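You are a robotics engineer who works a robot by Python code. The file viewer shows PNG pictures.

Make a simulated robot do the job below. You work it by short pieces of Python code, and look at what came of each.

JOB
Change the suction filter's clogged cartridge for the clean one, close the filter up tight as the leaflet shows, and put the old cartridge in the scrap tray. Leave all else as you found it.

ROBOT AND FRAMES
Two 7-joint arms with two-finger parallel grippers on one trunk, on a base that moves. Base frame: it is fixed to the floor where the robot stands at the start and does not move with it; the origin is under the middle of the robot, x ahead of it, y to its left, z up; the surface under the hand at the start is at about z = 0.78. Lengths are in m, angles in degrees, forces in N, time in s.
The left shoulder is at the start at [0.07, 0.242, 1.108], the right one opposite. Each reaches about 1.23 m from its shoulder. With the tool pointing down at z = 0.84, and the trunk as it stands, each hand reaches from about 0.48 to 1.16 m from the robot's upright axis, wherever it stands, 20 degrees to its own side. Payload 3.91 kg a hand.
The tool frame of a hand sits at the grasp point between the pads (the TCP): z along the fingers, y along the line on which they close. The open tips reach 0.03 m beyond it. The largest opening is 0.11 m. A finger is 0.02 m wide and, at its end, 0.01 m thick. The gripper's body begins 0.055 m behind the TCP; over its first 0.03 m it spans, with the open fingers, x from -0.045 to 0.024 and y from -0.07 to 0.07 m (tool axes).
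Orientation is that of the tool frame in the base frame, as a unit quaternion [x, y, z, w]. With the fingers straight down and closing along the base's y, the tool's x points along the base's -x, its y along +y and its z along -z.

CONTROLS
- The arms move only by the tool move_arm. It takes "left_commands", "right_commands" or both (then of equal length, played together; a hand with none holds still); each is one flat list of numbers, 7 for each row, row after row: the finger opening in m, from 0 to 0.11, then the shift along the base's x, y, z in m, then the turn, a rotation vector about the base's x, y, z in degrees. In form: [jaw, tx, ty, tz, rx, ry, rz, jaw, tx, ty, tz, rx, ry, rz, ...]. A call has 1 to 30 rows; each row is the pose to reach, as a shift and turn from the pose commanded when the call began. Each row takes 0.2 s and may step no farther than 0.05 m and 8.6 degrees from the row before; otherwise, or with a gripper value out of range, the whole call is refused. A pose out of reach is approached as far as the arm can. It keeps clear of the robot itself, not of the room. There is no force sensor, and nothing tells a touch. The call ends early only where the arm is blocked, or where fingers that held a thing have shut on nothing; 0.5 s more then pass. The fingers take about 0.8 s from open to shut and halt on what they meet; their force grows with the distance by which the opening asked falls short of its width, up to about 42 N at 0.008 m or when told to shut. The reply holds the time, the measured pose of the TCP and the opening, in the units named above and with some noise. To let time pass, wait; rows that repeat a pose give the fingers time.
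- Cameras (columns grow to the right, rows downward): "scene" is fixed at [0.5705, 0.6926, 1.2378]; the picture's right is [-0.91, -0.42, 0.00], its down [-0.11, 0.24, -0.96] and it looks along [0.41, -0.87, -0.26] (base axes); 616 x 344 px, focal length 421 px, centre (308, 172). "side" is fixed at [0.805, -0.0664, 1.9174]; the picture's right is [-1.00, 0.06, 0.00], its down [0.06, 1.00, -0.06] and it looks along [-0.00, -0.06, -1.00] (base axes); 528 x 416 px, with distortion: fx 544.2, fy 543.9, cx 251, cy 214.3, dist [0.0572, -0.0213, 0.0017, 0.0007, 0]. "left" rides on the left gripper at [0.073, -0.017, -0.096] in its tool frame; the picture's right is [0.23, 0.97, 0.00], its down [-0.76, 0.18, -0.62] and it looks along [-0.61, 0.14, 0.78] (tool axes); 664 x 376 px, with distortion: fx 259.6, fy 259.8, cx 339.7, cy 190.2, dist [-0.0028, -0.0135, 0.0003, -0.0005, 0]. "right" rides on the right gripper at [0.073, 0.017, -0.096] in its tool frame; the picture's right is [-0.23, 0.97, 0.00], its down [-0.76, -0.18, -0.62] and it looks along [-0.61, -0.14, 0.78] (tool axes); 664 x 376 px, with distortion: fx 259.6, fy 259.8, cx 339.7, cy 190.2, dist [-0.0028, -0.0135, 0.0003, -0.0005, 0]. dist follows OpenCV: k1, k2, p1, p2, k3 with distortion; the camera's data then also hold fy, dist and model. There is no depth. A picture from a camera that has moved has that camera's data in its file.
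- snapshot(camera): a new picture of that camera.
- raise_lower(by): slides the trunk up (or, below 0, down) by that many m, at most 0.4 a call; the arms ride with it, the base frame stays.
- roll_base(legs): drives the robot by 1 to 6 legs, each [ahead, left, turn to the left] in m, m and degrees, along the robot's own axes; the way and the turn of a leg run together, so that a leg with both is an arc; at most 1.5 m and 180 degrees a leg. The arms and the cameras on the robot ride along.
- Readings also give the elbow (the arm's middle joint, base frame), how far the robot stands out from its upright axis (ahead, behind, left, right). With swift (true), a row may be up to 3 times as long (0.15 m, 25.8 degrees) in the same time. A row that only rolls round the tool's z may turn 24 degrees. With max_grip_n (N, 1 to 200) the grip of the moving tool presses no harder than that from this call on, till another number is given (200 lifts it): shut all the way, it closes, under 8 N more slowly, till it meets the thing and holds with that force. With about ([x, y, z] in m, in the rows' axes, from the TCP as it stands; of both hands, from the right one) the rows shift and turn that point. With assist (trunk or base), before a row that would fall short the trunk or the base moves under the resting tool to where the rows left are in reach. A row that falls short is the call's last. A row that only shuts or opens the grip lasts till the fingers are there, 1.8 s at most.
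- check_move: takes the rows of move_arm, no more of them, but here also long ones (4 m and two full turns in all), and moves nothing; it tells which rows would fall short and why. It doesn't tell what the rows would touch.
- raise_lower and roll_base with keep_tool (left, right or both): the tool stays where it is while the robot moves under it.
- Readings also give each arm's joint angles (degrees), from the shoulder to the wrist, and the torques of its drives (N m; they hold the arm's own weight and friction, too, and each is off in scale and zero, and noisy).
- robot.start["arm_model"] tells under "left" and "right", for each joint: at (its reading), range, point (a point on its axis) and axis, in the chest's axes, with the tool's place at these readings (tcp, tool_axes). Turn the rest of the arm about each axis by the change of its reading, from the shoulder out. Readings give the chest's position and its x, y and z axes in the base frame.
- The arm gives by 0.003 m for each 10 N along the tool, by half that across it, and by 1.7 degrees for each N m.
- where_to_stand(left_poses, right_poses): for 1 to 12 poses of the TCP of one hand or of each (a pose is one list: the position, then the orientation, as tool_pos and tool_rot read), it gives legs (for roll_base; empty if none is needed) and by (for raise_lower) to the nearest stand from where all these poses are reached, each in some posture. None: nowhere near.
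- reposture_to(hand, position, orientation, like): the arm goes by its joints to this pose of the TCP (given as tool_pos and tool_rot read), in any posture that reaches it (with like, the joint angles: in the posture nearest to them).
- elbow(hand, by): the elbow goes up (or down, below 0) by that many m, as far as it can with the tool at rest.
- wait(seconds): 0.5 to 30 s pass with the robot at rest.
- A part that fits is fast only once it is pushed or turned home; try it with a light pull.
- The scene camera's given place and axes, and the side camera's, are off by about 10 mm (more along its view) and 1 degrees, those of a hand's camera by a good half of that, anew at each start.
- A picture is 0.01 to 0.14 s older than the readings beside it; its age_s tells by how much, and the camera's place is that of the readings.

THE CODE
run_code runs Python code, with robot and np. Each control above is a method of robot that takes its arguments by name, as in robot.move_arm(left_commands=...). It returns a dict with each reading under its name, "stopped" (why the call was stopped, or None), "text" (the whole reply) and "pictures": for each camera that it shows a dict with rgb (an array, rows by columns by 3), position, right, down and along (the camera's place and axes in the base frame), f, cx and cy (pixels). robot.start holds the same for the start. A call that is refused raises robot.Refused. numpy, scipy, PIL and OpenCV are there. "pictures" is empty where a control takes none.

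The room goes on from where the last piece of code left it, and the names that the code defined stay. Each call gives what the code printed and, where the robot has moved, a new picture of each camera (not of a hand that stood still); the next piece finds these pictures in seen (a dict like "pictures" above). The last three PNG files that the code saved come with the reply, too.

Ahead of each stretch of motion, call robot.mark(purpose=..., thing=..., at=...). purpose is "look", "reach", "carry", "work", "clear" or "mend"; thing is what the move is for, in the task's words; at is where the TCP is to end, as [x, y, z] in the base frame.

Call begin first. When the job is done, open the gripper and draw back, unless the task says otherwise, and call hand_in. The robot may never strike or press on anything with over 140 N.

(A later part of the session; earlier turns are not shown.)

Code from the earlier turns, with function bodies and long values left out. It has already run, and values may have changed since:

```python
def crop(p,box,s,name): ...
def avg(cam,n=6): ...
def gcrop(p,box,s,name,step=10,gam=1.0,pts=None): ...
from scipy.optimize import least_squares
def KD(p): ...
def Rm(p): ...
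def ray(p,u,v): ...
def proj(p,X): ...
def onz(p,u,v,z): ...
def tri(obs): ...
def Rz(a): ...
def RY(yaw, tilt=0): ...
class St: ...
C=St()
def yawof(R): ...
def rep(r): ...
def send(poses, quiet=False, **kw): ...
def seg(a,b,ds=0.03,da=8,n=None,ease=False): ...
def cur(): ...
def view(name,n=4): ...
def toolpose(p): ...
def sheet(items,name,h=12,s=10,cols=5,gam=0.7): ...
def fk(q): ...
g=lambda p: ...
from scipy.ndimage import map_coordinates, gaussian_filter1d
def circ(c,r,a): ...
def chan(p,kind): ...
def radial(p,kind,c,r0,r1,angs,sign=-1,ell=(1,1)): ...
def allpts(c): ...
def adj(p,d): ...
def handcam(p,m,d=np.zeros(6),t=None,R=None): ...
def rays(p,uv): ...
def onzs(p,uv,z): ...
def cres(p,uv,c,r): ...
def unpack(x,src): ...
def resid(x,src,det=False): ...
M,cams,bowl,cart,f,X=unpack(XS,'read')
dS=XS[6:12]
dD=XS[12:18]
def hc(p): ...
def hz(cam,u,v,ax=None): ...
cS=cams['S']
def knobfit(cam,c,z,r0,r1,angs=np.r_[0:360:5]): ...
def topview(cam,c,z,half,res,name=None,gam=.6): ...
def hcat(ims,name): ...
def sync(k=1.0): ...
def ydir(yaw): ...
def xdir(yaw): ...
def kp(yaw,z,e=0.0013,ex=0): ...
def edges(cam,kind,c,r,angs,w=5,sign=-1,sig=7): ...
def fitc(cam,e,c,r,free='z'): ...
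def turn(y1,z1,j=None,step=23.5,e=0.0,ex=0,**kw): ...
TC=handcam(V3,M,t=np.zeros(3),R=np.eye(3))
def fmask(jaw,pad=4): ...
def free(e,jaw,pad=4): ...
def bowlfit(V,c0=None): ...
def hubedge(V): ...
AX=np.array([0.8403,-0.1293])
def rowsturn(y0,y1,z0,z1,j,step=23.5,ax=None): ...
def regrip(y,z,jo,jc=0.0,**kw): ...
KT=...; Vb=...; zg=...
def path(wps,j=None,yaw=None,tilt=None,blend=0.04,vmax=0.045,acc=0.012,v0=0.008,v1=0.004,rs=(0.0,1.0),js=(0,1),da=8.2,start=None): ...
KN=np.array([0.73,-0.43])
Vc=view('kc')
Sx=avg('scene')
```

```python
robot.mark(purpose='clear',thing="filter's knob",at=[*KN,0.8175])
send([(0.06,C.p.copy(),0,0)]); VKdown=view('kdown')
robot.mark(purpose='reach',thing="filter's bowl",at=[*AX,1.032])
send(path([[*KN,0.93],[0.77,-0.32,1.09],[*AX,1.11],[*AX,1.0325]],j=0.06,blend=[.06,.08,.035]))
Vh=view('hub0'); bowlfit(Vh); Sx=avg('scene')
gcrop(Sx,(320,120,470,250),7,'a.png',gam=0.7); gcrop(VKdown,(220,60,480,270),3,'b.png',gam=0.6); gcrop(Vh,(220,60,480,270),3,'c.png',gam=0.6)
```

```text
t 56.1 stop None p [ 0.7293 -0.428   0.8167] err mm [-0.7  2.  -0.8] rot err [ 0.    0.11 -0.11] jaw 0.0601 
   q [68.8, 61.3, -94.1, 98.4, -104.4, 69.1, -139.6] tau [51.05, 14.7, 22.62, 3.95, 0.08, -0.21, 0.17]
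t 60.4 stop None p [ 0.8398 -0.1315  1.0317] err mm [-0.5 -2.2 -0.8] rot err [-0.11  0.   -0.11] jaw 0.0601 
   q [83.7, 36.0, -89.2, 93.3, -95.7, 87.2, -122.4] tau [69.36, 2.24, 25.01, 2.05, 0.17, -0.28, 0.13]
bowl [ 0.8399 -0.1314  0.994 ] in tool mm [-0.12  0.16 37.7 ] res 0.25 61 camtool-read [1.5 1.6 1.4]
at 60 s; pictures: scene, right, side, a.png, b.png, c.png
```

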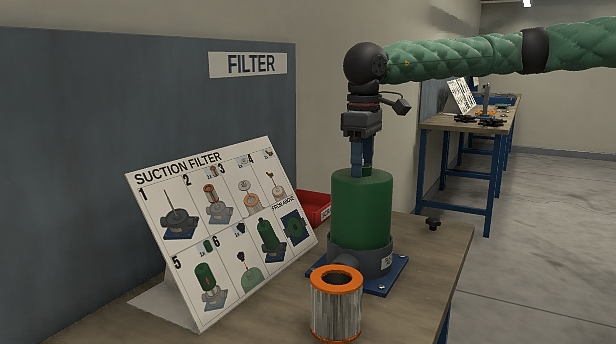

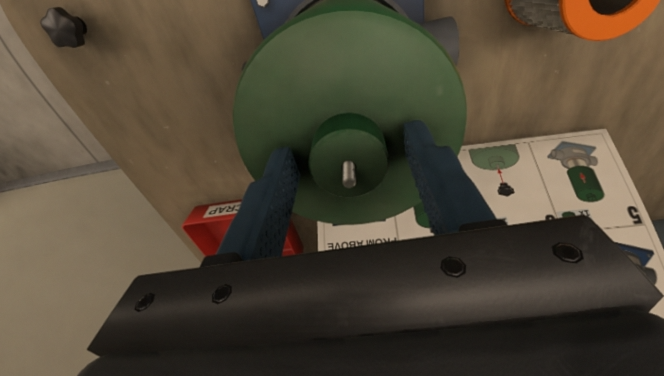

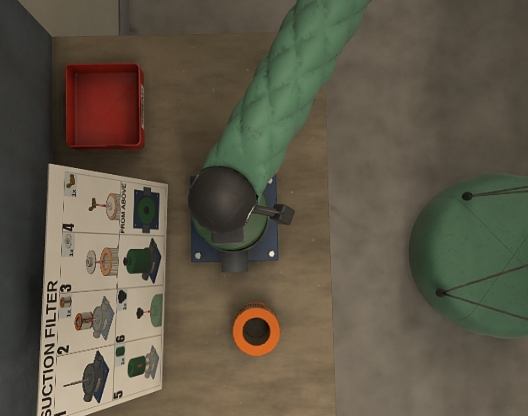

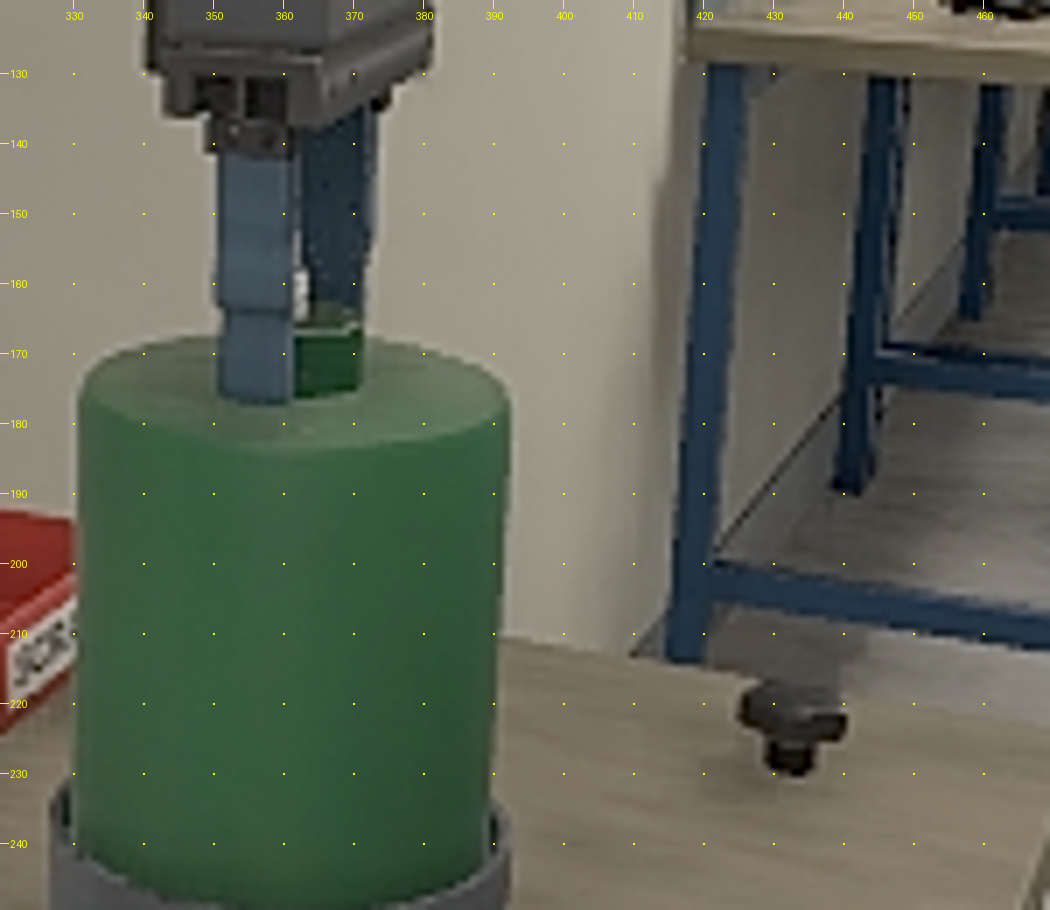

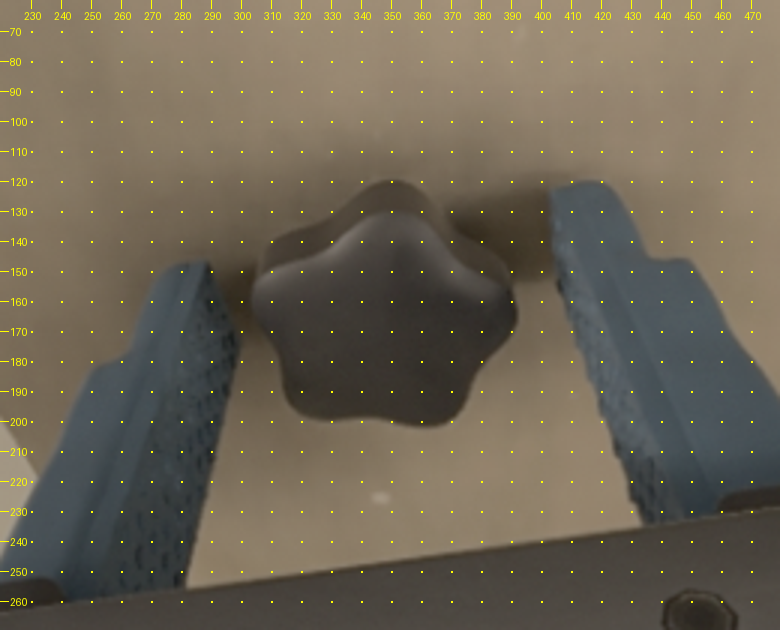

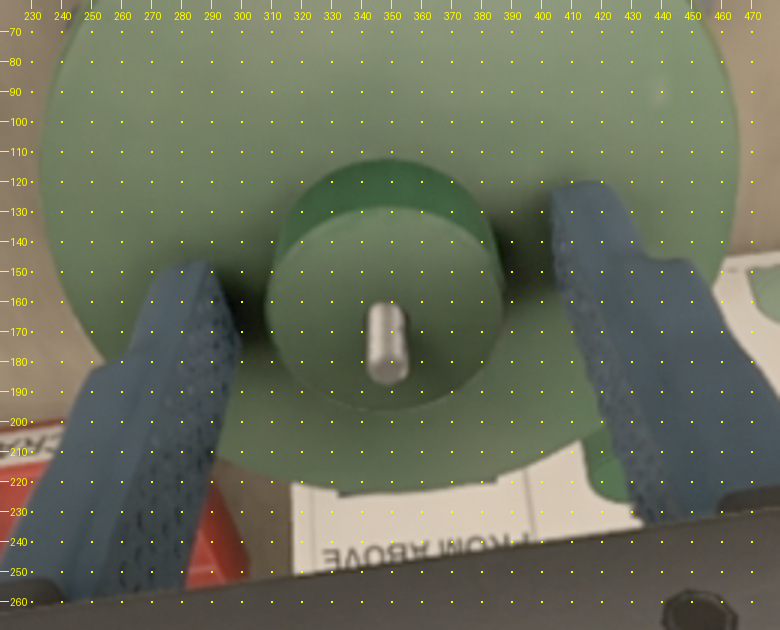

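```python
send([(0.0,C.p.copy(),0,0)]); Vh1=view('hub1'); bowlfit(Vh1); S_h1=avg('scene')
BW=np.array([0.86,-0.40])
robot.mark(purpose='carry',thing="filter's bowl",at=[*BW,0.96])
send(path([[*AX,1.245]],v0=0.002,acc=0.006,vmax=0.035,v1=0.01)); Vh2=view('hub2'); bowlfit(Vh2,bowl[:3]+[0,0,0.2125]); S_h2=avg('scene')
gcrop(S_h2,(300,50,420,290),5,'a.png',gam=0.7); gcrop(Vh1,(220,60,480,270),3,'b.png',gam=0.6); gcrop(Vh2,(220,60,480,270),3,'c.png',gam=0.6)
```

```text
t 61.2 stop None p [ 0.8399 -0.1292  1.0319] err mm [-0.4  0.1 -0.6] rot err [ 0.    0.11 -0.11] jaw 0.0398 
   q [83.7, 36.0, -89.1, 93.3, -95.7, 87.2, -122.5] tau [70.3, 3.35, 25.77, 1.5, 0.03, -0.31, 0.1]
bowl [ 0.84   -0.1294  0.9946] in tool mm [-0.18 -0.21 37.27] res 0.16 70 camtool-read [1.4 0.1 0. ]
t 63.9 stop None p [ 0.8383 -0.1287  1.2434] err mm [-2.   0.6 -1.6] rot err [-0.11  0.34 -0.23] jaw 0.0398 
   q [95.9, 35.4, -83.4, 92.5, -85.1, 99.6, -122.1] tau [73.54, 0.34, 27.06, -1.31, 0.0, -0.29, 0.14]
bowl [ 0.8384 -0.1291  1.2061] in tool mm [-0.3  -0.33 37.32] res 0.26 67 camtool-read [ 2.5 -0.2 -0.9]
at 64 s; pictures: scene, right, side, a.png, b.png, c.png
```

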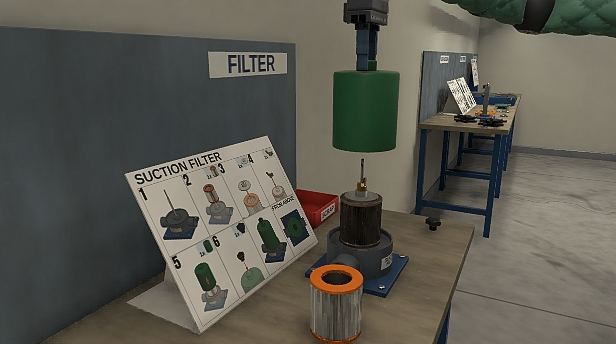

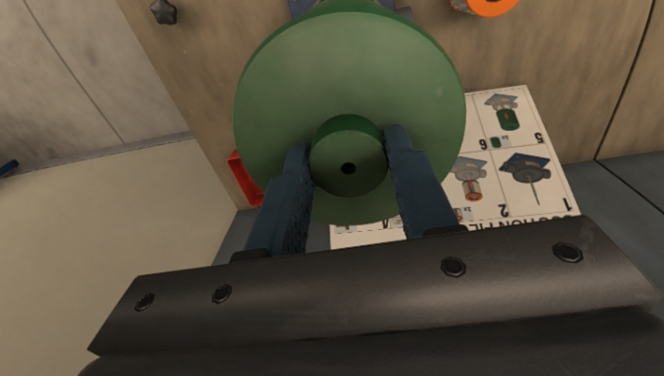

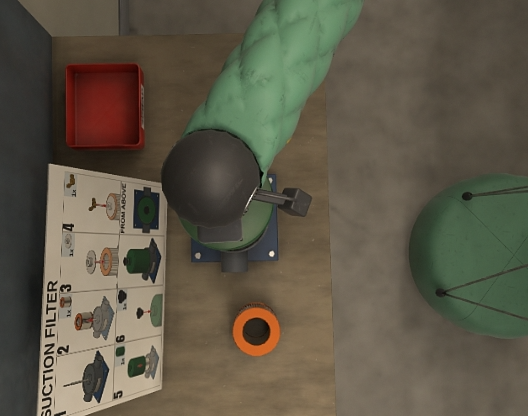

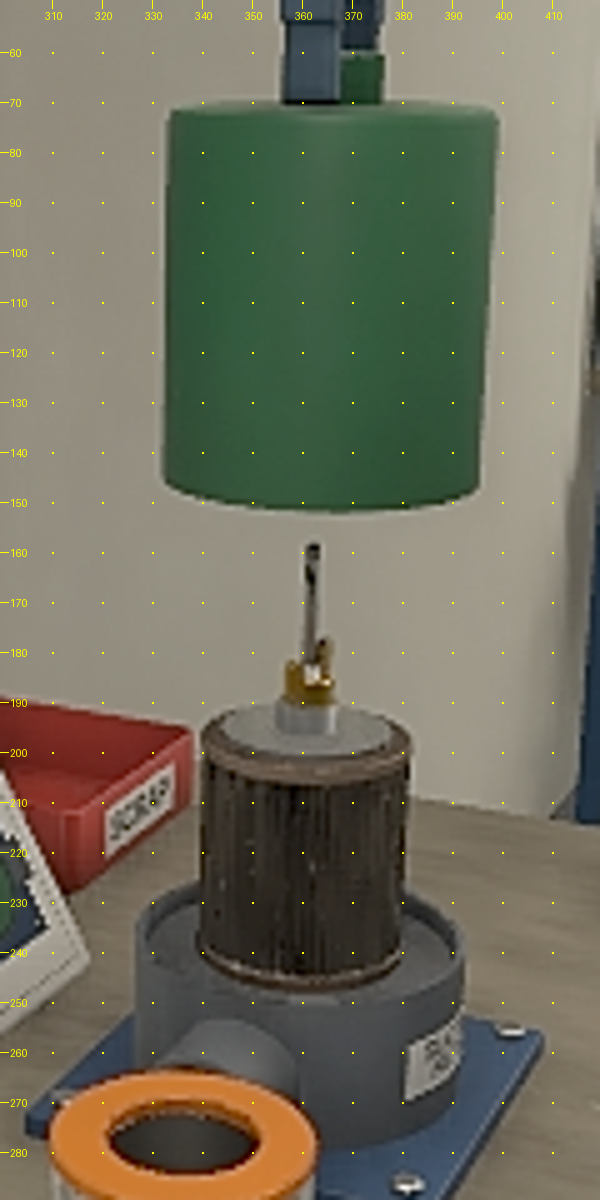

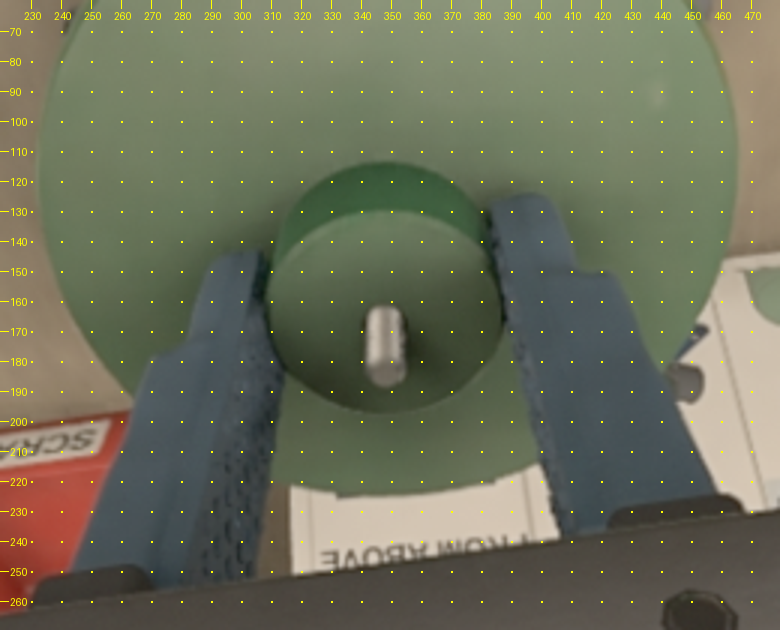

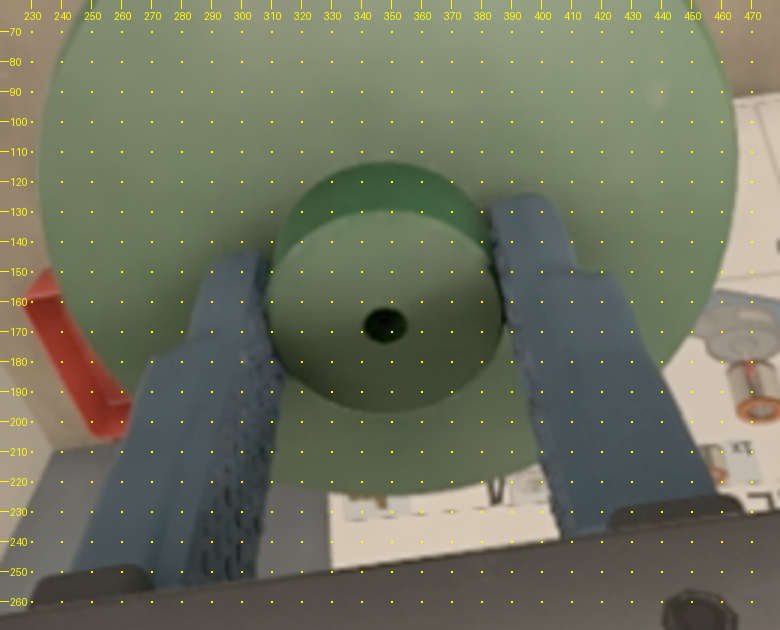

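```python
for lab,uv in {'bowl bot L':(331.8,145),'bowl bot R':(395.5,146),'cart top L':(339.5,197.3),'cart top R':(382,198),'cart bot L':(338.7,238.5),'cart bot R':(379.7,240)}.items(): print(lab,np.round(hz(cS,*uv),4))
cSx=adj(S_h2,dS); e=edges(cSx,'green',[*AX,1.058],.0643,np.r_[40:180:5],w=3); print(fitc(cSx,e,[*AX,1.058],.0643))
zb=least_squares(lambda z:cres(cSx,e,[*AX,z[0]],.0643),[1.058],x_scale=.001).x; print(zb)
send(path([[0.853,-0.30,1.245],[*BW,1.12],[*BW,0.972]],blend=[.08,.08],acc=0.008))
```

```text
bowl bot L [1.0588 0.0635]
bowl bot R [ 1.0608 -0.0665]
cart top L [0.9447 0.045 ]
cart top R [ 0.9474 -0.0449]
cart bot L [0.849  0.0446]
cart bot R [ 0.851  -0.0447]
(array([ 0.8339, -0.1116,  1.0639]), 0.0643, np.float64(0.11857267406017971))
[1.0596]
t 67.9 stop None p [ 0.8608 -0.403   0.9701] err mm [ 0.8 -3.  -1.9] rot err [ 0.    0.34 -0.23] jaw 0.0398 
   q [79.8, 52.8, -89.3, 87.3, -96.2, 82.0, -144.9] tau [67.19, 7.22, 27.18, 2.3, 0.03, -0.16, 0.25]
at 68 s; pictures: scene, right, side
```

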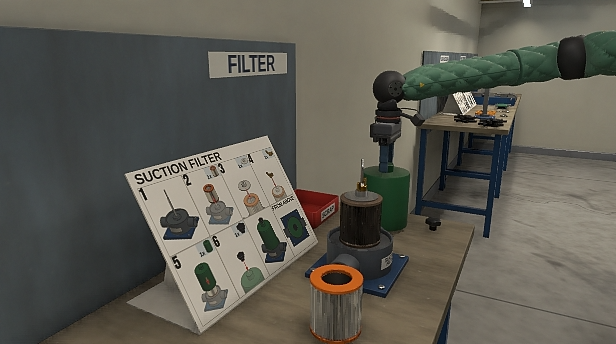

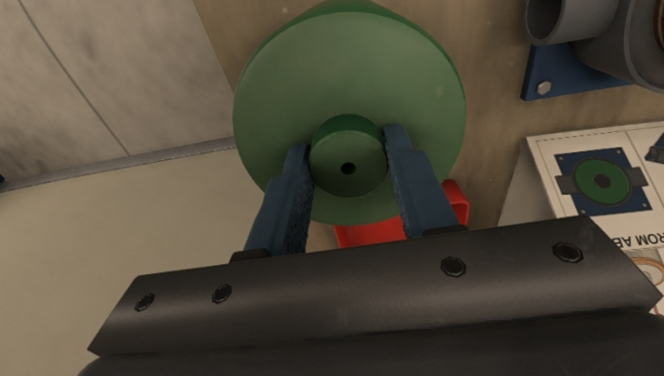

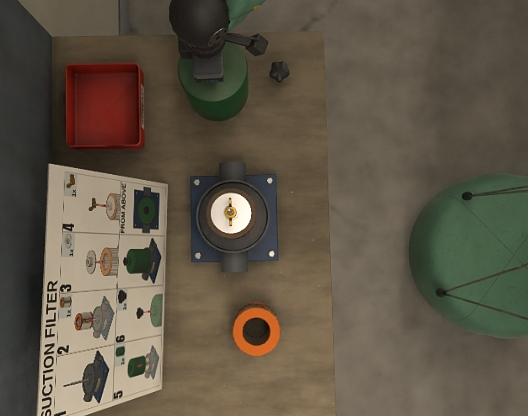

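```python
r=send(seg(cur(),(0,[*BW,0.9625],0,0),n=2))
S2=avg('scene',10);D2=avg('side',10)
gcrop(S2,(330,150,395,215),14,'a.png',gam=0.7,step=5); gcrop(D2,(200,182,262,244),14,'b.png',gam=0.9,step=5)
```

```text
t 68.8 stop None p [ 0.8592 -0.4004  0.9615] err mm [-0.8 -0.4 -1. ] rot err [ 0.    0.23 -0.23] jaw 0.0398 
   q [79.2, 52.7, -89.4, 87.1, -96.5, 81.4, -145.0] tau [65.12, 7.5, 25.71, 2.1, 0.08, -0.18, 0.15]
at 69 s; pictures: scene, right, side, a.png, b.png
```

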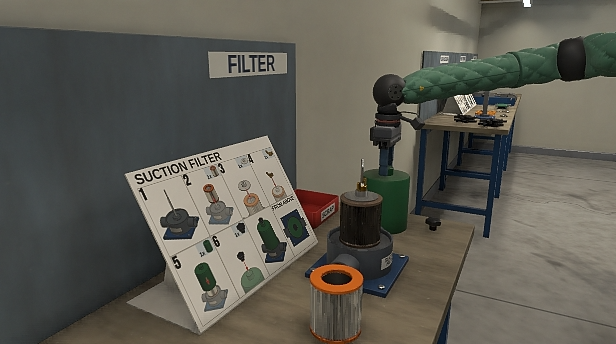

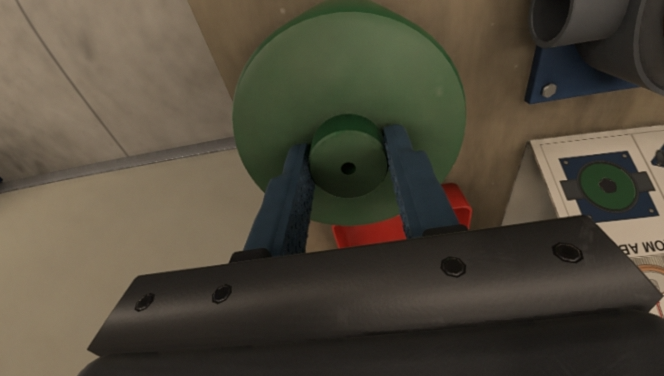

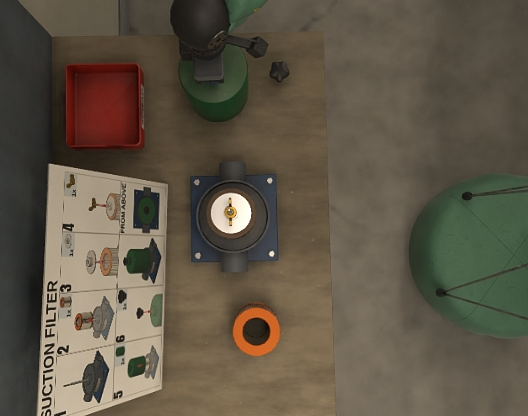

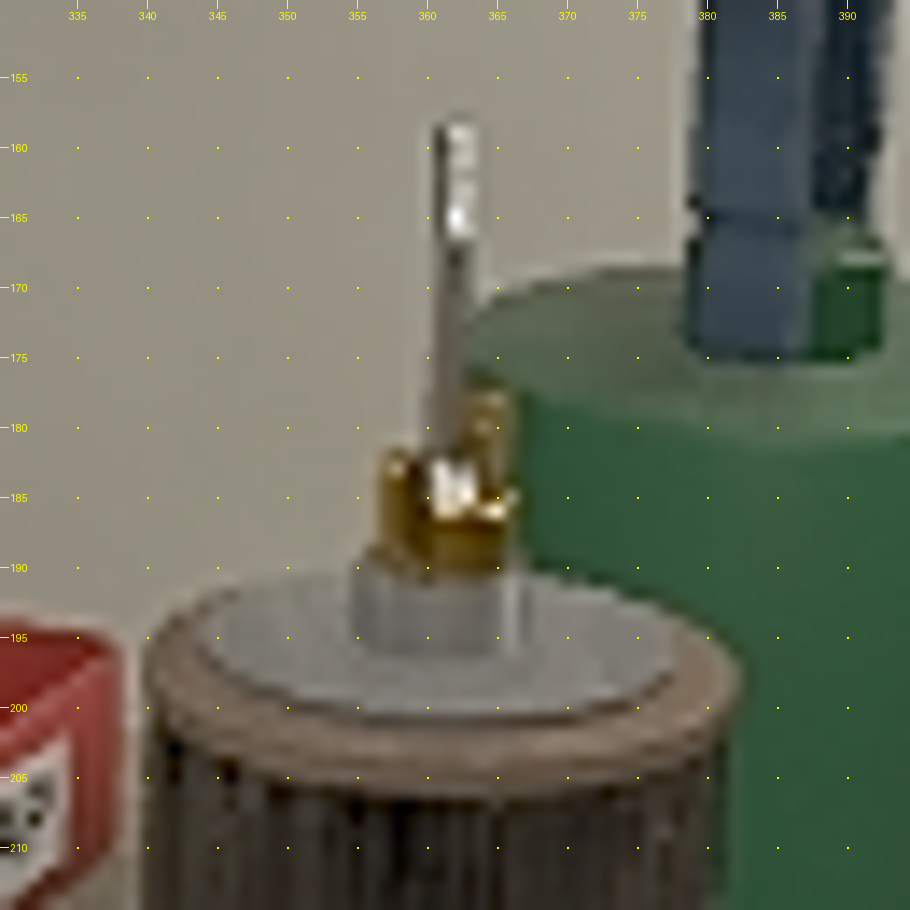

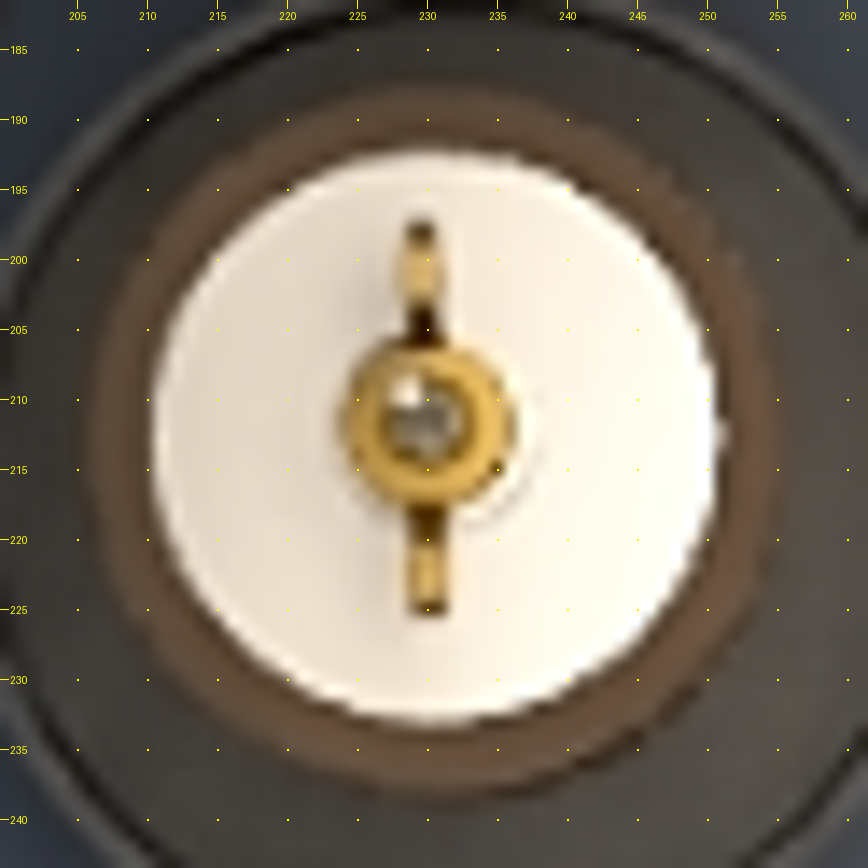

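```python
cS2=adj(S2,dS);cD2=adj(D2,dD)
a=onz(cD2,229.5,197,0.98);b=onz(cD2,230,225.3,0.98);wa=np.degrees(np.arctan2(*(b-a)[1::-1]));print(a,b,wa)
for lab,uv in {'plate L':(343.7,195.3),'plate R':(377.8,196),'phub top L':(354.6,189.6),'phub top R':(367.3,189.8),'phub bot L':(354.6,195),'nut top R':(366,185),'thread top':(361.5,182.3),'upper thread bot':(362,166.3)}.items(): print(lab,np.round(hz(cS2,*uv),4))
print('wing top',hz(cS2,357.7,181.3,AX+[0.001,0.018]))
robot.mark(purpose='clear',thing="filter's bowl",at=[*BW,0.9625])
send([(0.06,C.p.copy(),0,0)]); VBdown=view('bdown'); bowlfit(VBdown,np.r_[BW,0.9625-0.038])
yn=wa-360
robot.mark(purpose='reach',thing="wing nut",at=[*AX,0.994])
send(path([[*BW,1.04],[0.848,-0.22,1.11],[*AX,1.11],[*AX,1.03]],j=0.044,yaw=yn,blend=[.04,.05,.04],rs=(.12,.92)))
Vn0=view('n0'); Sx=avg('scene')
gcrop(Sx,(320,130,410,215),10,'a.png',gam=0.7); gcrop(Vn0,(270,70,430,230),6,'b.png',gam=0.7)
```

```text
[ 0.8373 -0.1551  0.98  ] [ 0.8392 -0.1059  0.98  ] 87.7332253886288
plate L [0.9493 0.0361]
plate R [ 0.9511 -0.0359]
phub top L [0.9627 0.0134]
phub top R [ 0.9635 -0.0134]
phub bot L [0.9506 0.013 ]
nut top R [ 0.974  -0.0102]
thread top [ 0.9795 -0.0006]
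upper thread bot [ 1.0144 -0.0004]
wing top (np.float64(0.986295965709989), np.float64(0.0008896934958024769))
t 69.6 stop None p [ 0.8602 -0.3994  0.962 ] err mm [ 0.2  0.6 -0.5] rot err [ 0.11  0.23 -0.11] jaw 0.0596 
   q [79.1, 52.6, -89.4, 86.9, -96.4, 81.3, -145.1] tau [61.61, 7.17, 23.8, 1.88, 0.16, -0.24, 0.14]
bowl [ 0.8599 -0.3997  0.9256] in tool mm [ 0.19 -0.36 36.37] res 0.38 59 camtool-read [ 0.1 -0.1 -1.3]
t 78.7 stop None p [ 0.8396 -0.1276  1.0291] err mm [-0.7  1.7 -0.9] rot err [-0.08  0.24 -0.16] jaw 0.0447 
   q [79.6, 35.7, -83.8, 93.4, -99.0, 90.4, 149.7] tau [69.01, 4.05, 24.72, 3.04, -0.03, -0.27, 0.21]
at 79 s; pictures: scene, right, side, a.png, b.png
```

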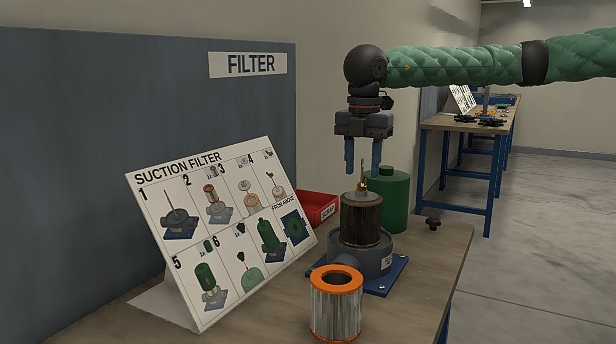

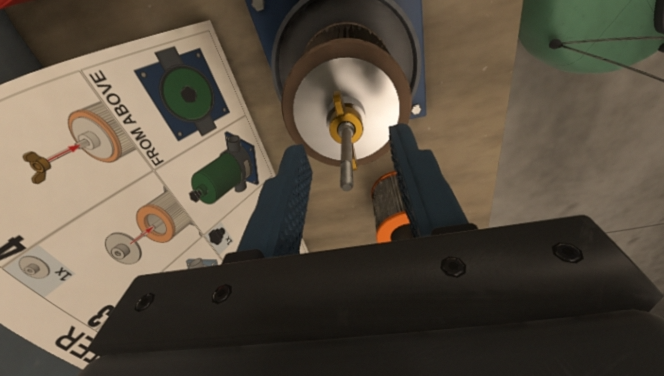

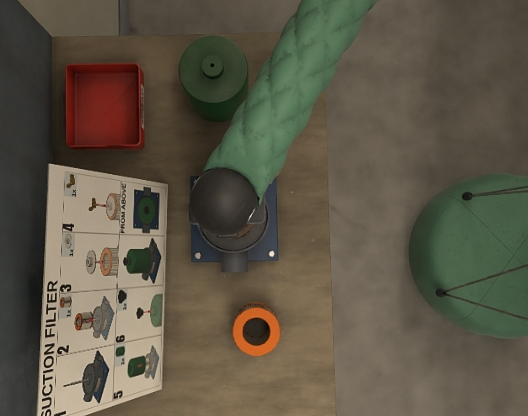

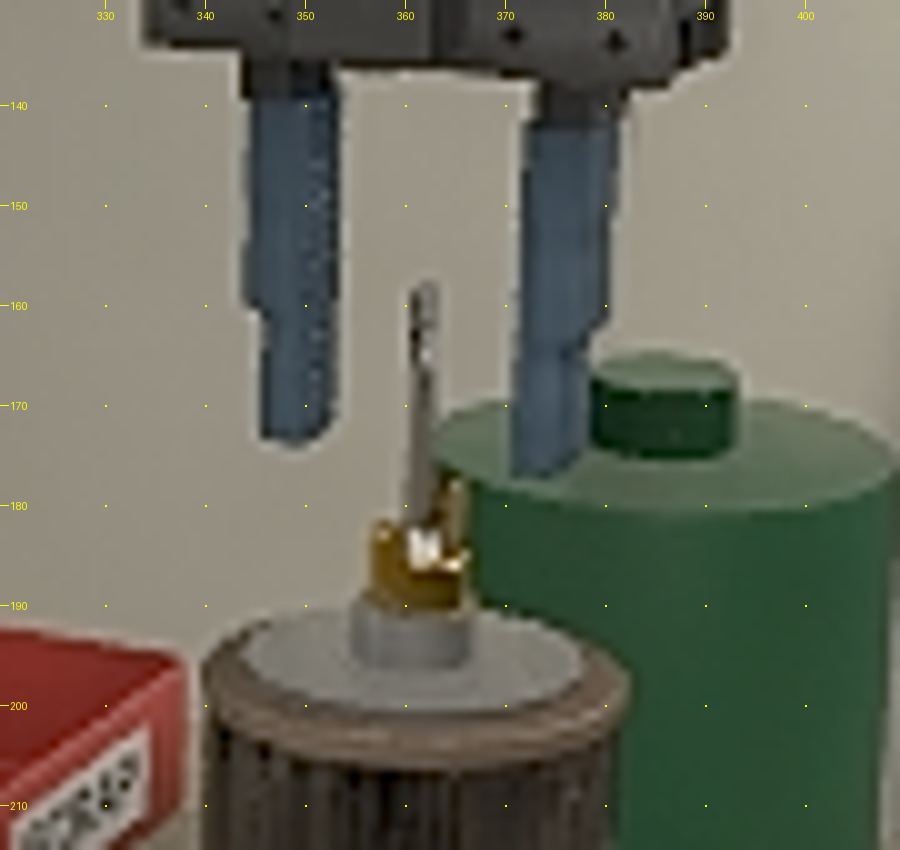

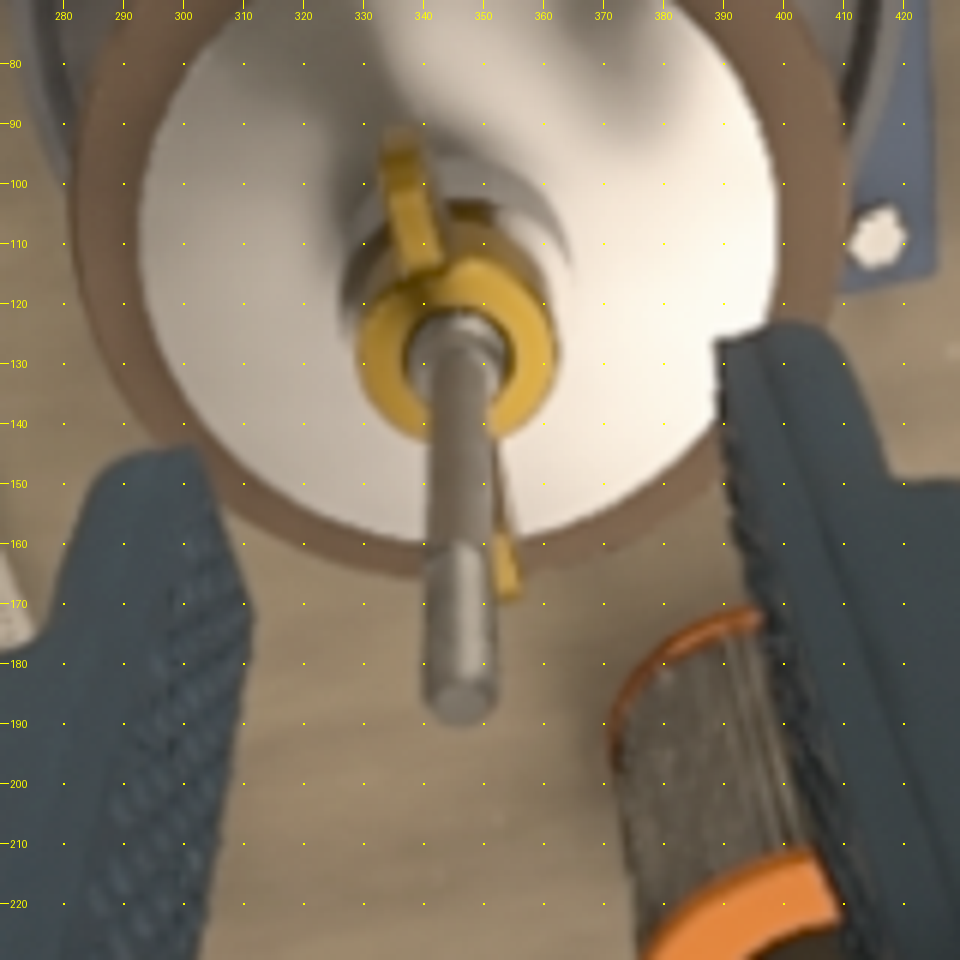

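```python
def hcc(V):
    # hand camera at the commanded pose
    return handcam(V,M,t=V['cp'],R=V['cR'].as_matrix())
def cfit(V,c0,r,kind='gray',sign=-1,angs=np.r_[0:360:3],w=4,sel=None,lab='',fr='z',show=None,box=(240,40,460,250),s=4):
    c=hcc(V); c0=np.array(c0,float)
    for it in range(2):
        e=edges(c,kind,c0,r,angs,w=w if it==0 else 2,sign=sign); e=free(e,V['jaw'],3)
        if sel is not None: e=e[sel(e)]
        x,rr,res=fitc(c,e,c0,r,fr); c0=x; r=rr
    print(lab,'at',x,'r',round(rr,4),'in tool mm',np.round(V['cR'].inv().apply(x-V['cp'])*1e3,2),'res',round(res,2),len(e))
    if show: gcrop(V,box,s,show,gam=.7,pts=e)
    return x
def platefit(V,**kw): return cfit(V,[*AX,0.950],0.036,sel=lambda e:~((e[:,0]>335)&(e[:,0]<360)&(e[:,1]>140)),lab='plate',**kw)
platefit(Vn0,show='a.png')
cfit(Vn0,[*AX,0.974],0.0102,kind='orange',fr='r',w=2,sel=lambda e:(e[:,1]>122)&((e[:,0]<338)|(e[:,0]>355)),lab='nut')
print('rod top',onz(hcc(Vn0),346.2,186.5,1.032))
send(seg(cur(),(0.036,[*AX,0.9955],yn,0),n=4,ease=True))
Vn1=view('n1'); platefit(Vn1,show='b.png'); gcrop(avg('scene'),(330,140,400,215),12,'c.png',gam=0.7,step=5)
```

```text
plate at [ 0.841  -0.1309  0.9537] r 0.036 in tool mm [ 1.53 -0.77 76.26] res 0.09 97
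nut at [ 0.8414 -0.1301  0.974 ] r 0.0102 in tool mm [ 0.77 -1.09 56.  ] res 0.12 57
rod top [ 0.8413 -0.1298  1.032 ]
t 79.7 stop None p [ 0.8392 -0.1281  0.9953] err mm [-1.1  1.2 -0.2] rot err [-0.16  0.33 -0.16] jaw 0.0373 
   q [77.7, 35.3, -84.5, 92.5, -100.5, 88.6, 149.2] tau [70.21, 4.49, 24.74, 3.52, -0.04, -0.26, 0.24]
plate at [ 0.8403 -0.131   0.9526] r 0.036 in tool mm [ 1.69 -0.03 42.89] res 0.1 74
at 80 s; pictures: scene, right, side, a.png, b.png, c.png
```

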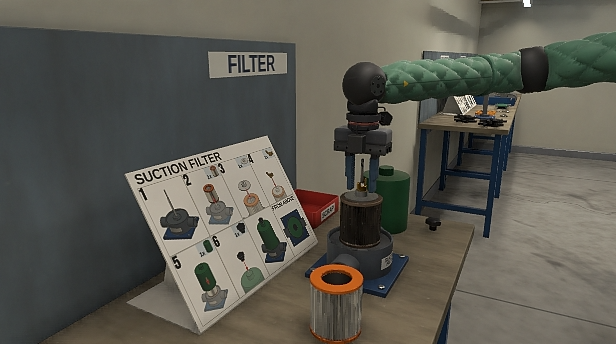

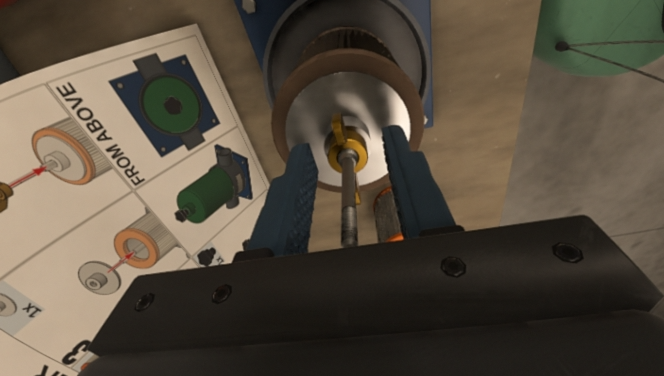

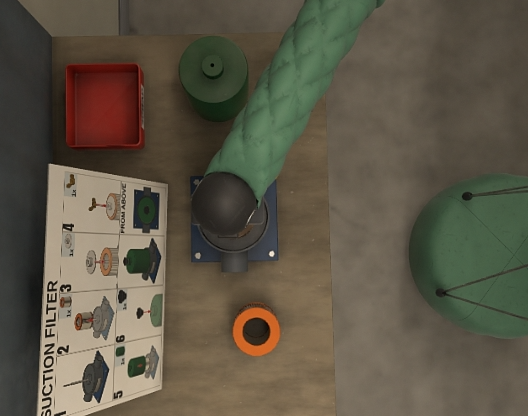

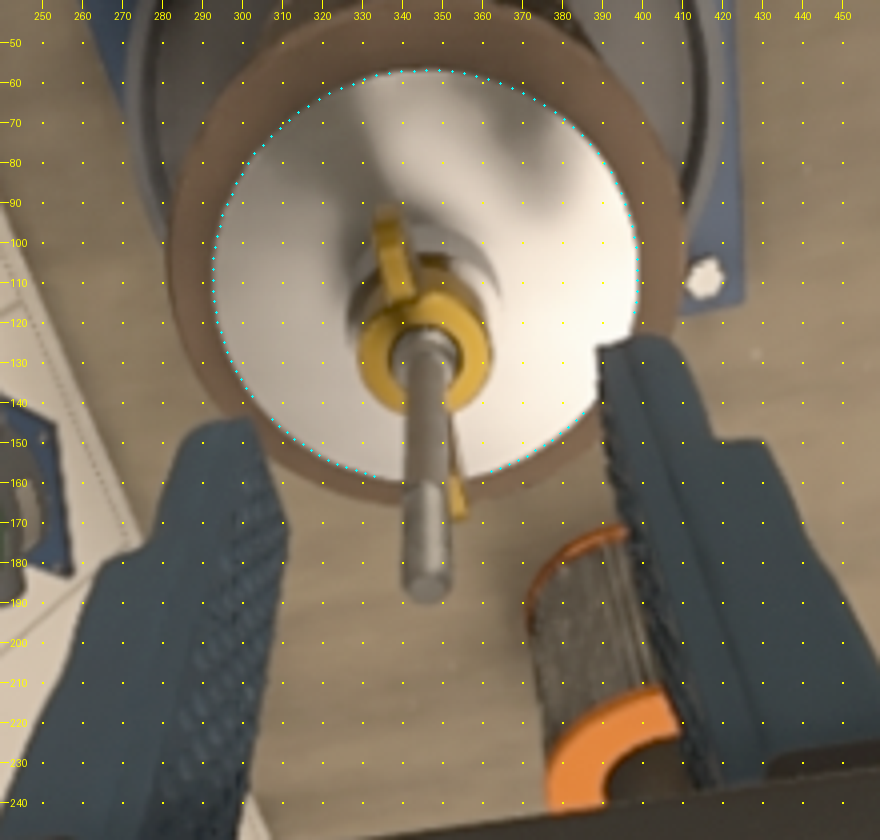

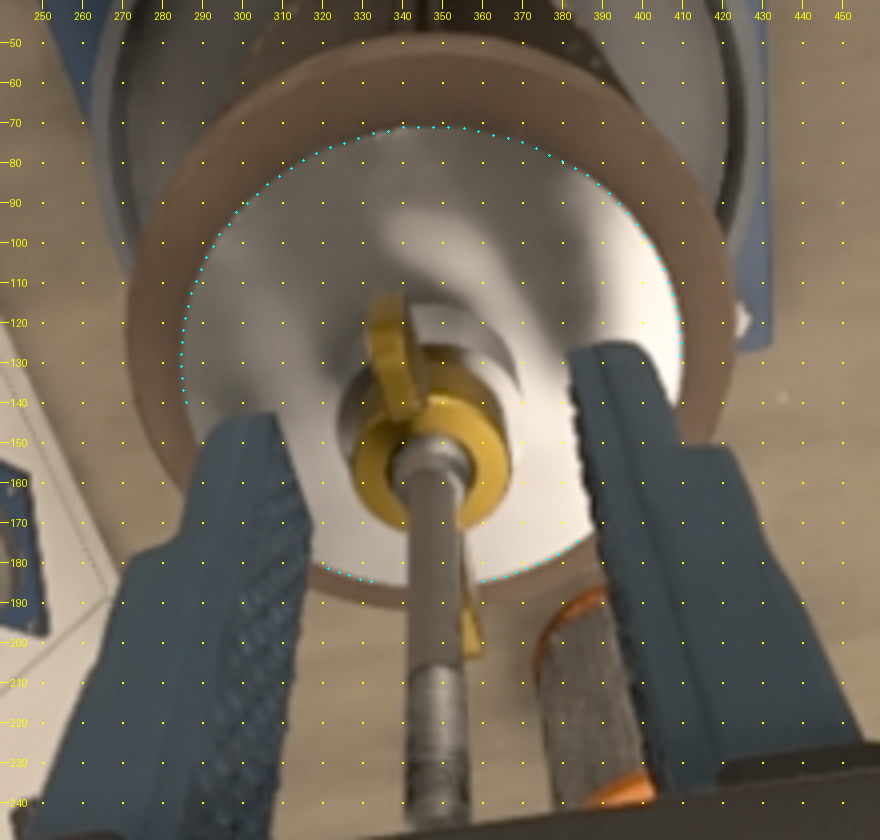

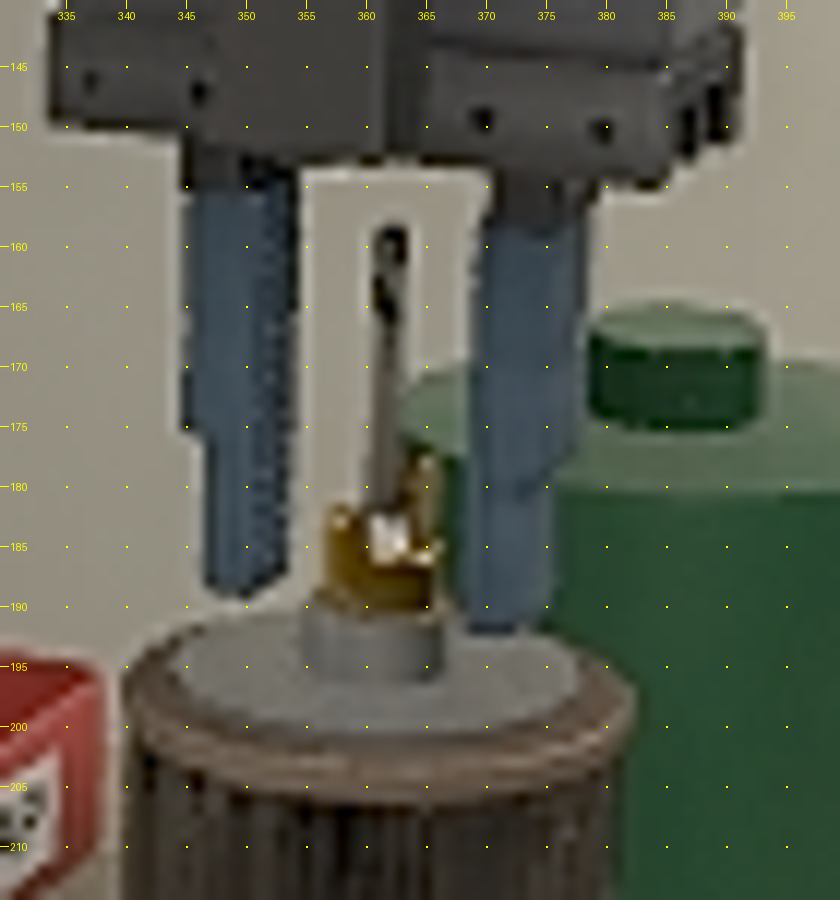

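```python
AXn=np.array([0.8404,-0.1296])
send([(0.0,np.r_[AXn,0.9955],yn,0)]); Vn2=view('n2'); platefit(Vn2)
if C.last['right_grip_width']<0.0235:
    robot.mark(purpose='work',thing="wing nut",at=[*AXn,0.999])
    send(rowsturn(yn,yn+40,0.9955,0.9958,0,step=10,ax=AXn)); Vn3=view('n3'); platefit(Vn3)
    gcrop(Vn3,(270,70,430,230),5,'b.png',gam=0.7)
gcrop(Vn2,(270,70,430,230),5,'a.png',gam=0.7)
```

```text
t 80.5 stop None p [ 0.8392 -0.1282  0.9948] err mm [-1.2  1.4 -0.7] rot err [-0.08 -0.08 -0.16] jaw 0.0199 
   q [77.7, 35.5, -84.5, 92.7, -100.7, 88.4, 149.2] tau [69.02, 3.25, 24.49, 3.01, 0.02, -0.36, 0.16]
plate at [ 0.8405 -0.1307  0.9523] r 0.036 in tool mm [ 1.05 -0.1  43.16] res 0.1 73
t 81.7 stop None p [ 0.8399 -0.1286  0.9952] err mm [-0.5  1.  -0.6] rot err [-0.    0.26 -0.09] jaw 0.0189 
   q [79.2, 35.6, -86.7, 92.4, -99.1, 87.0, 109.2] tau [71.07, 6.33, 25.0, 0.38, -1.39, -0.63, 0.16]
plate at [ 0.8413 -0.1304  0.9529] r 0.036 in tool mm [ 1.19 -0.23 42.89] res 0.11 73
at 82 s; pictures: scene, right, side, b.png, a.png
```

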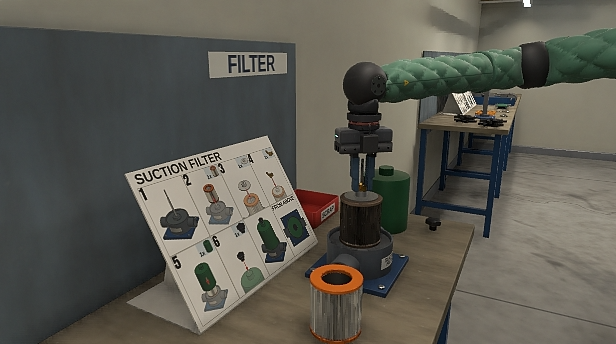

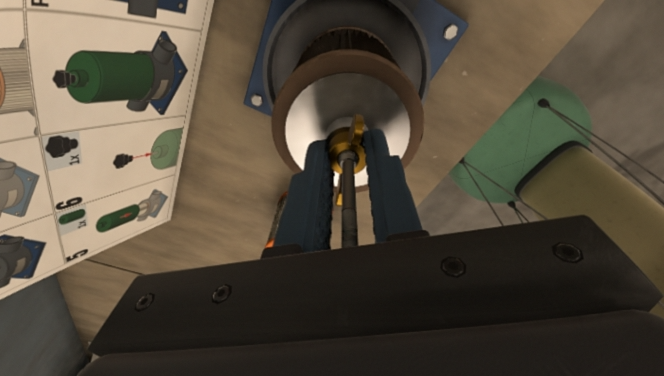

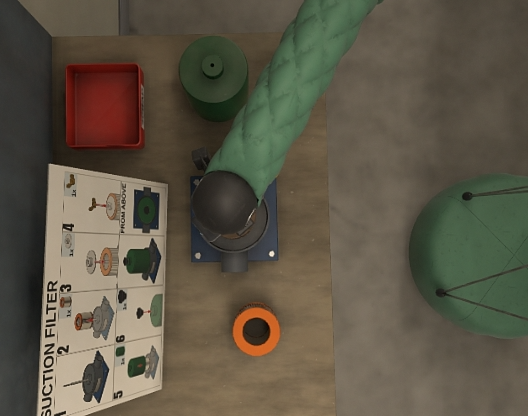

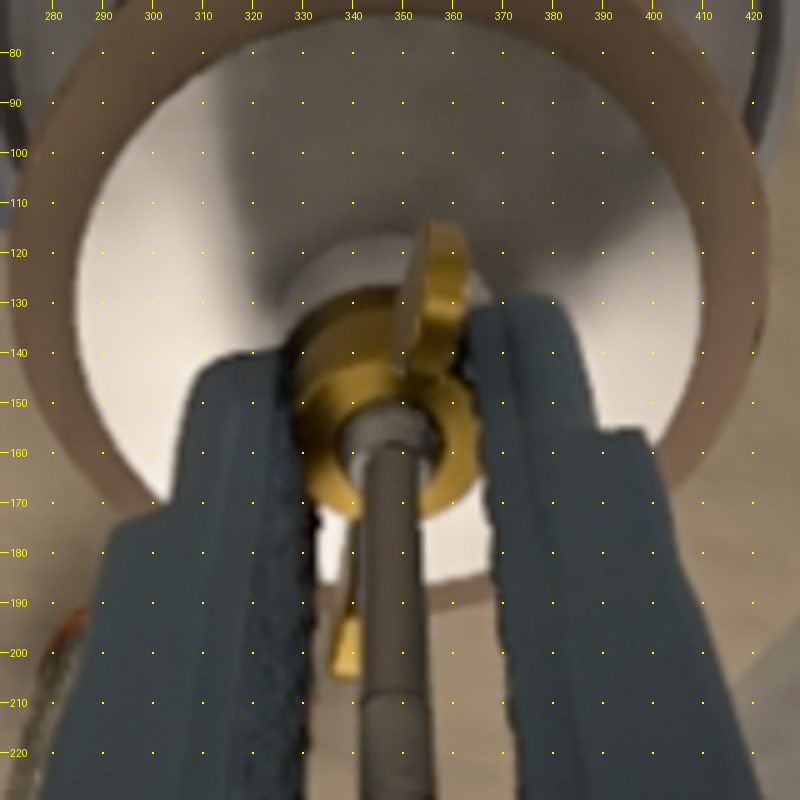

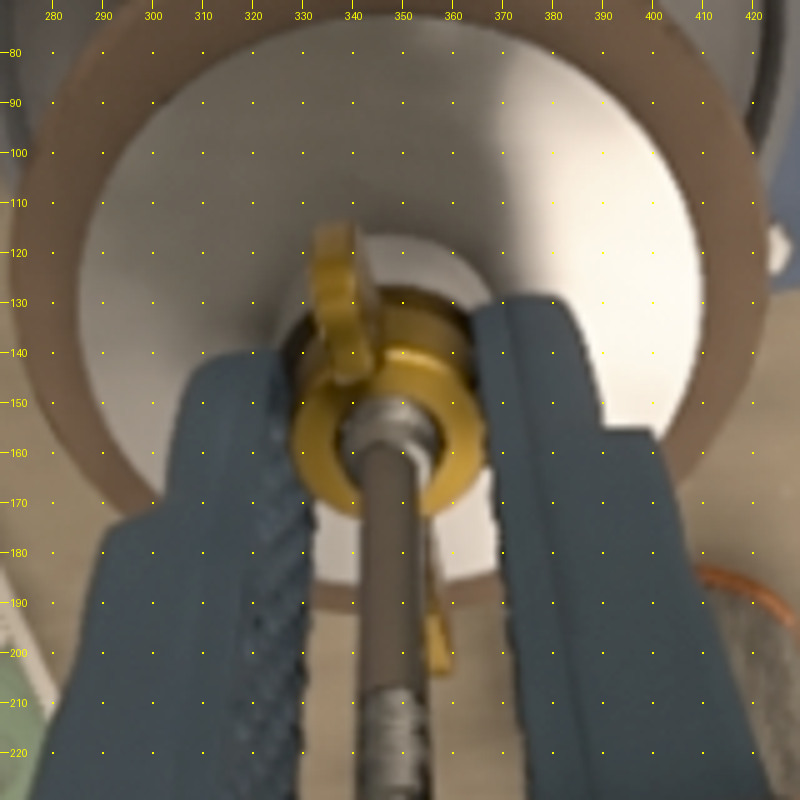

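```python
def wingang(V,zt=0.013,rr=(0.014,0.023),c=(0.0005,0)):
    a=V['rgb'].astype(float); y=(a[...,0]+a[...,1]-2*a[...,2])/(a.sum(2)+30)   # brass
    an=np.arange(-90,90,.5); sc=[]
    r=np.linspace(*rr,12); r=np.r_[r,-r]
    for t in np.radians(an):
        uv=proj(TC,np.c_[c[0]+r*np.cos(t),c[1]+r*np.sin(t),np.full(len(r),zt)])
        sc.append(np.clip(map_coordinates(y,[uv[:,1],uv[:,0]],order=1),0.2,0.42).mean())
    sc=gaussian_filter1d(np.array(sc),6,mode='wrap'); return an[np.argmax(sc)]
print([wingang(V) for V in (Vn1,Vn2,Vn3)])
def wingworld(V,yaw,**kw): return yaw-wingang(V,**kw)
print(wingworld(Vn2,yn),wingworld(Vn3,yn+40))
send(rowsturn(C.yaw,yn+80,C.p[2],0.9962,0,step=14,ax=AXn)); Vn4=view('n4'); platefit(Vn4); print(wingang(Vn4))
gcrop(Vn4,(270,70,430,230),5,'a.png',gam=0.7)
```

```text
[np.float64(-3.0), np.float64(-3.0), np.float64(26.0)]
-269.2667746113712 -258.2667746113712
t 82.6 stop None p [ 0.8389 -0.1289  0.9954] err mm [-1.5  0.7 -0.8] rot err [0.04 0.34 0.09] jaw 0.0189 
   q [80.1, 35.6, -88.0, 92.4, -98.4, 86.4, 69.1] tau [68.76, 4.39, 24.0, 0.69, -0.97, -0.92, 0.16]
plate at [ 0.8416 -0.1297  0.9532] r 0.036 in tool mm [ 1.22 -0.17 43.04] res 0.11 74
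27.0
at 83 s; pictures: scene, right, side, a.png
```

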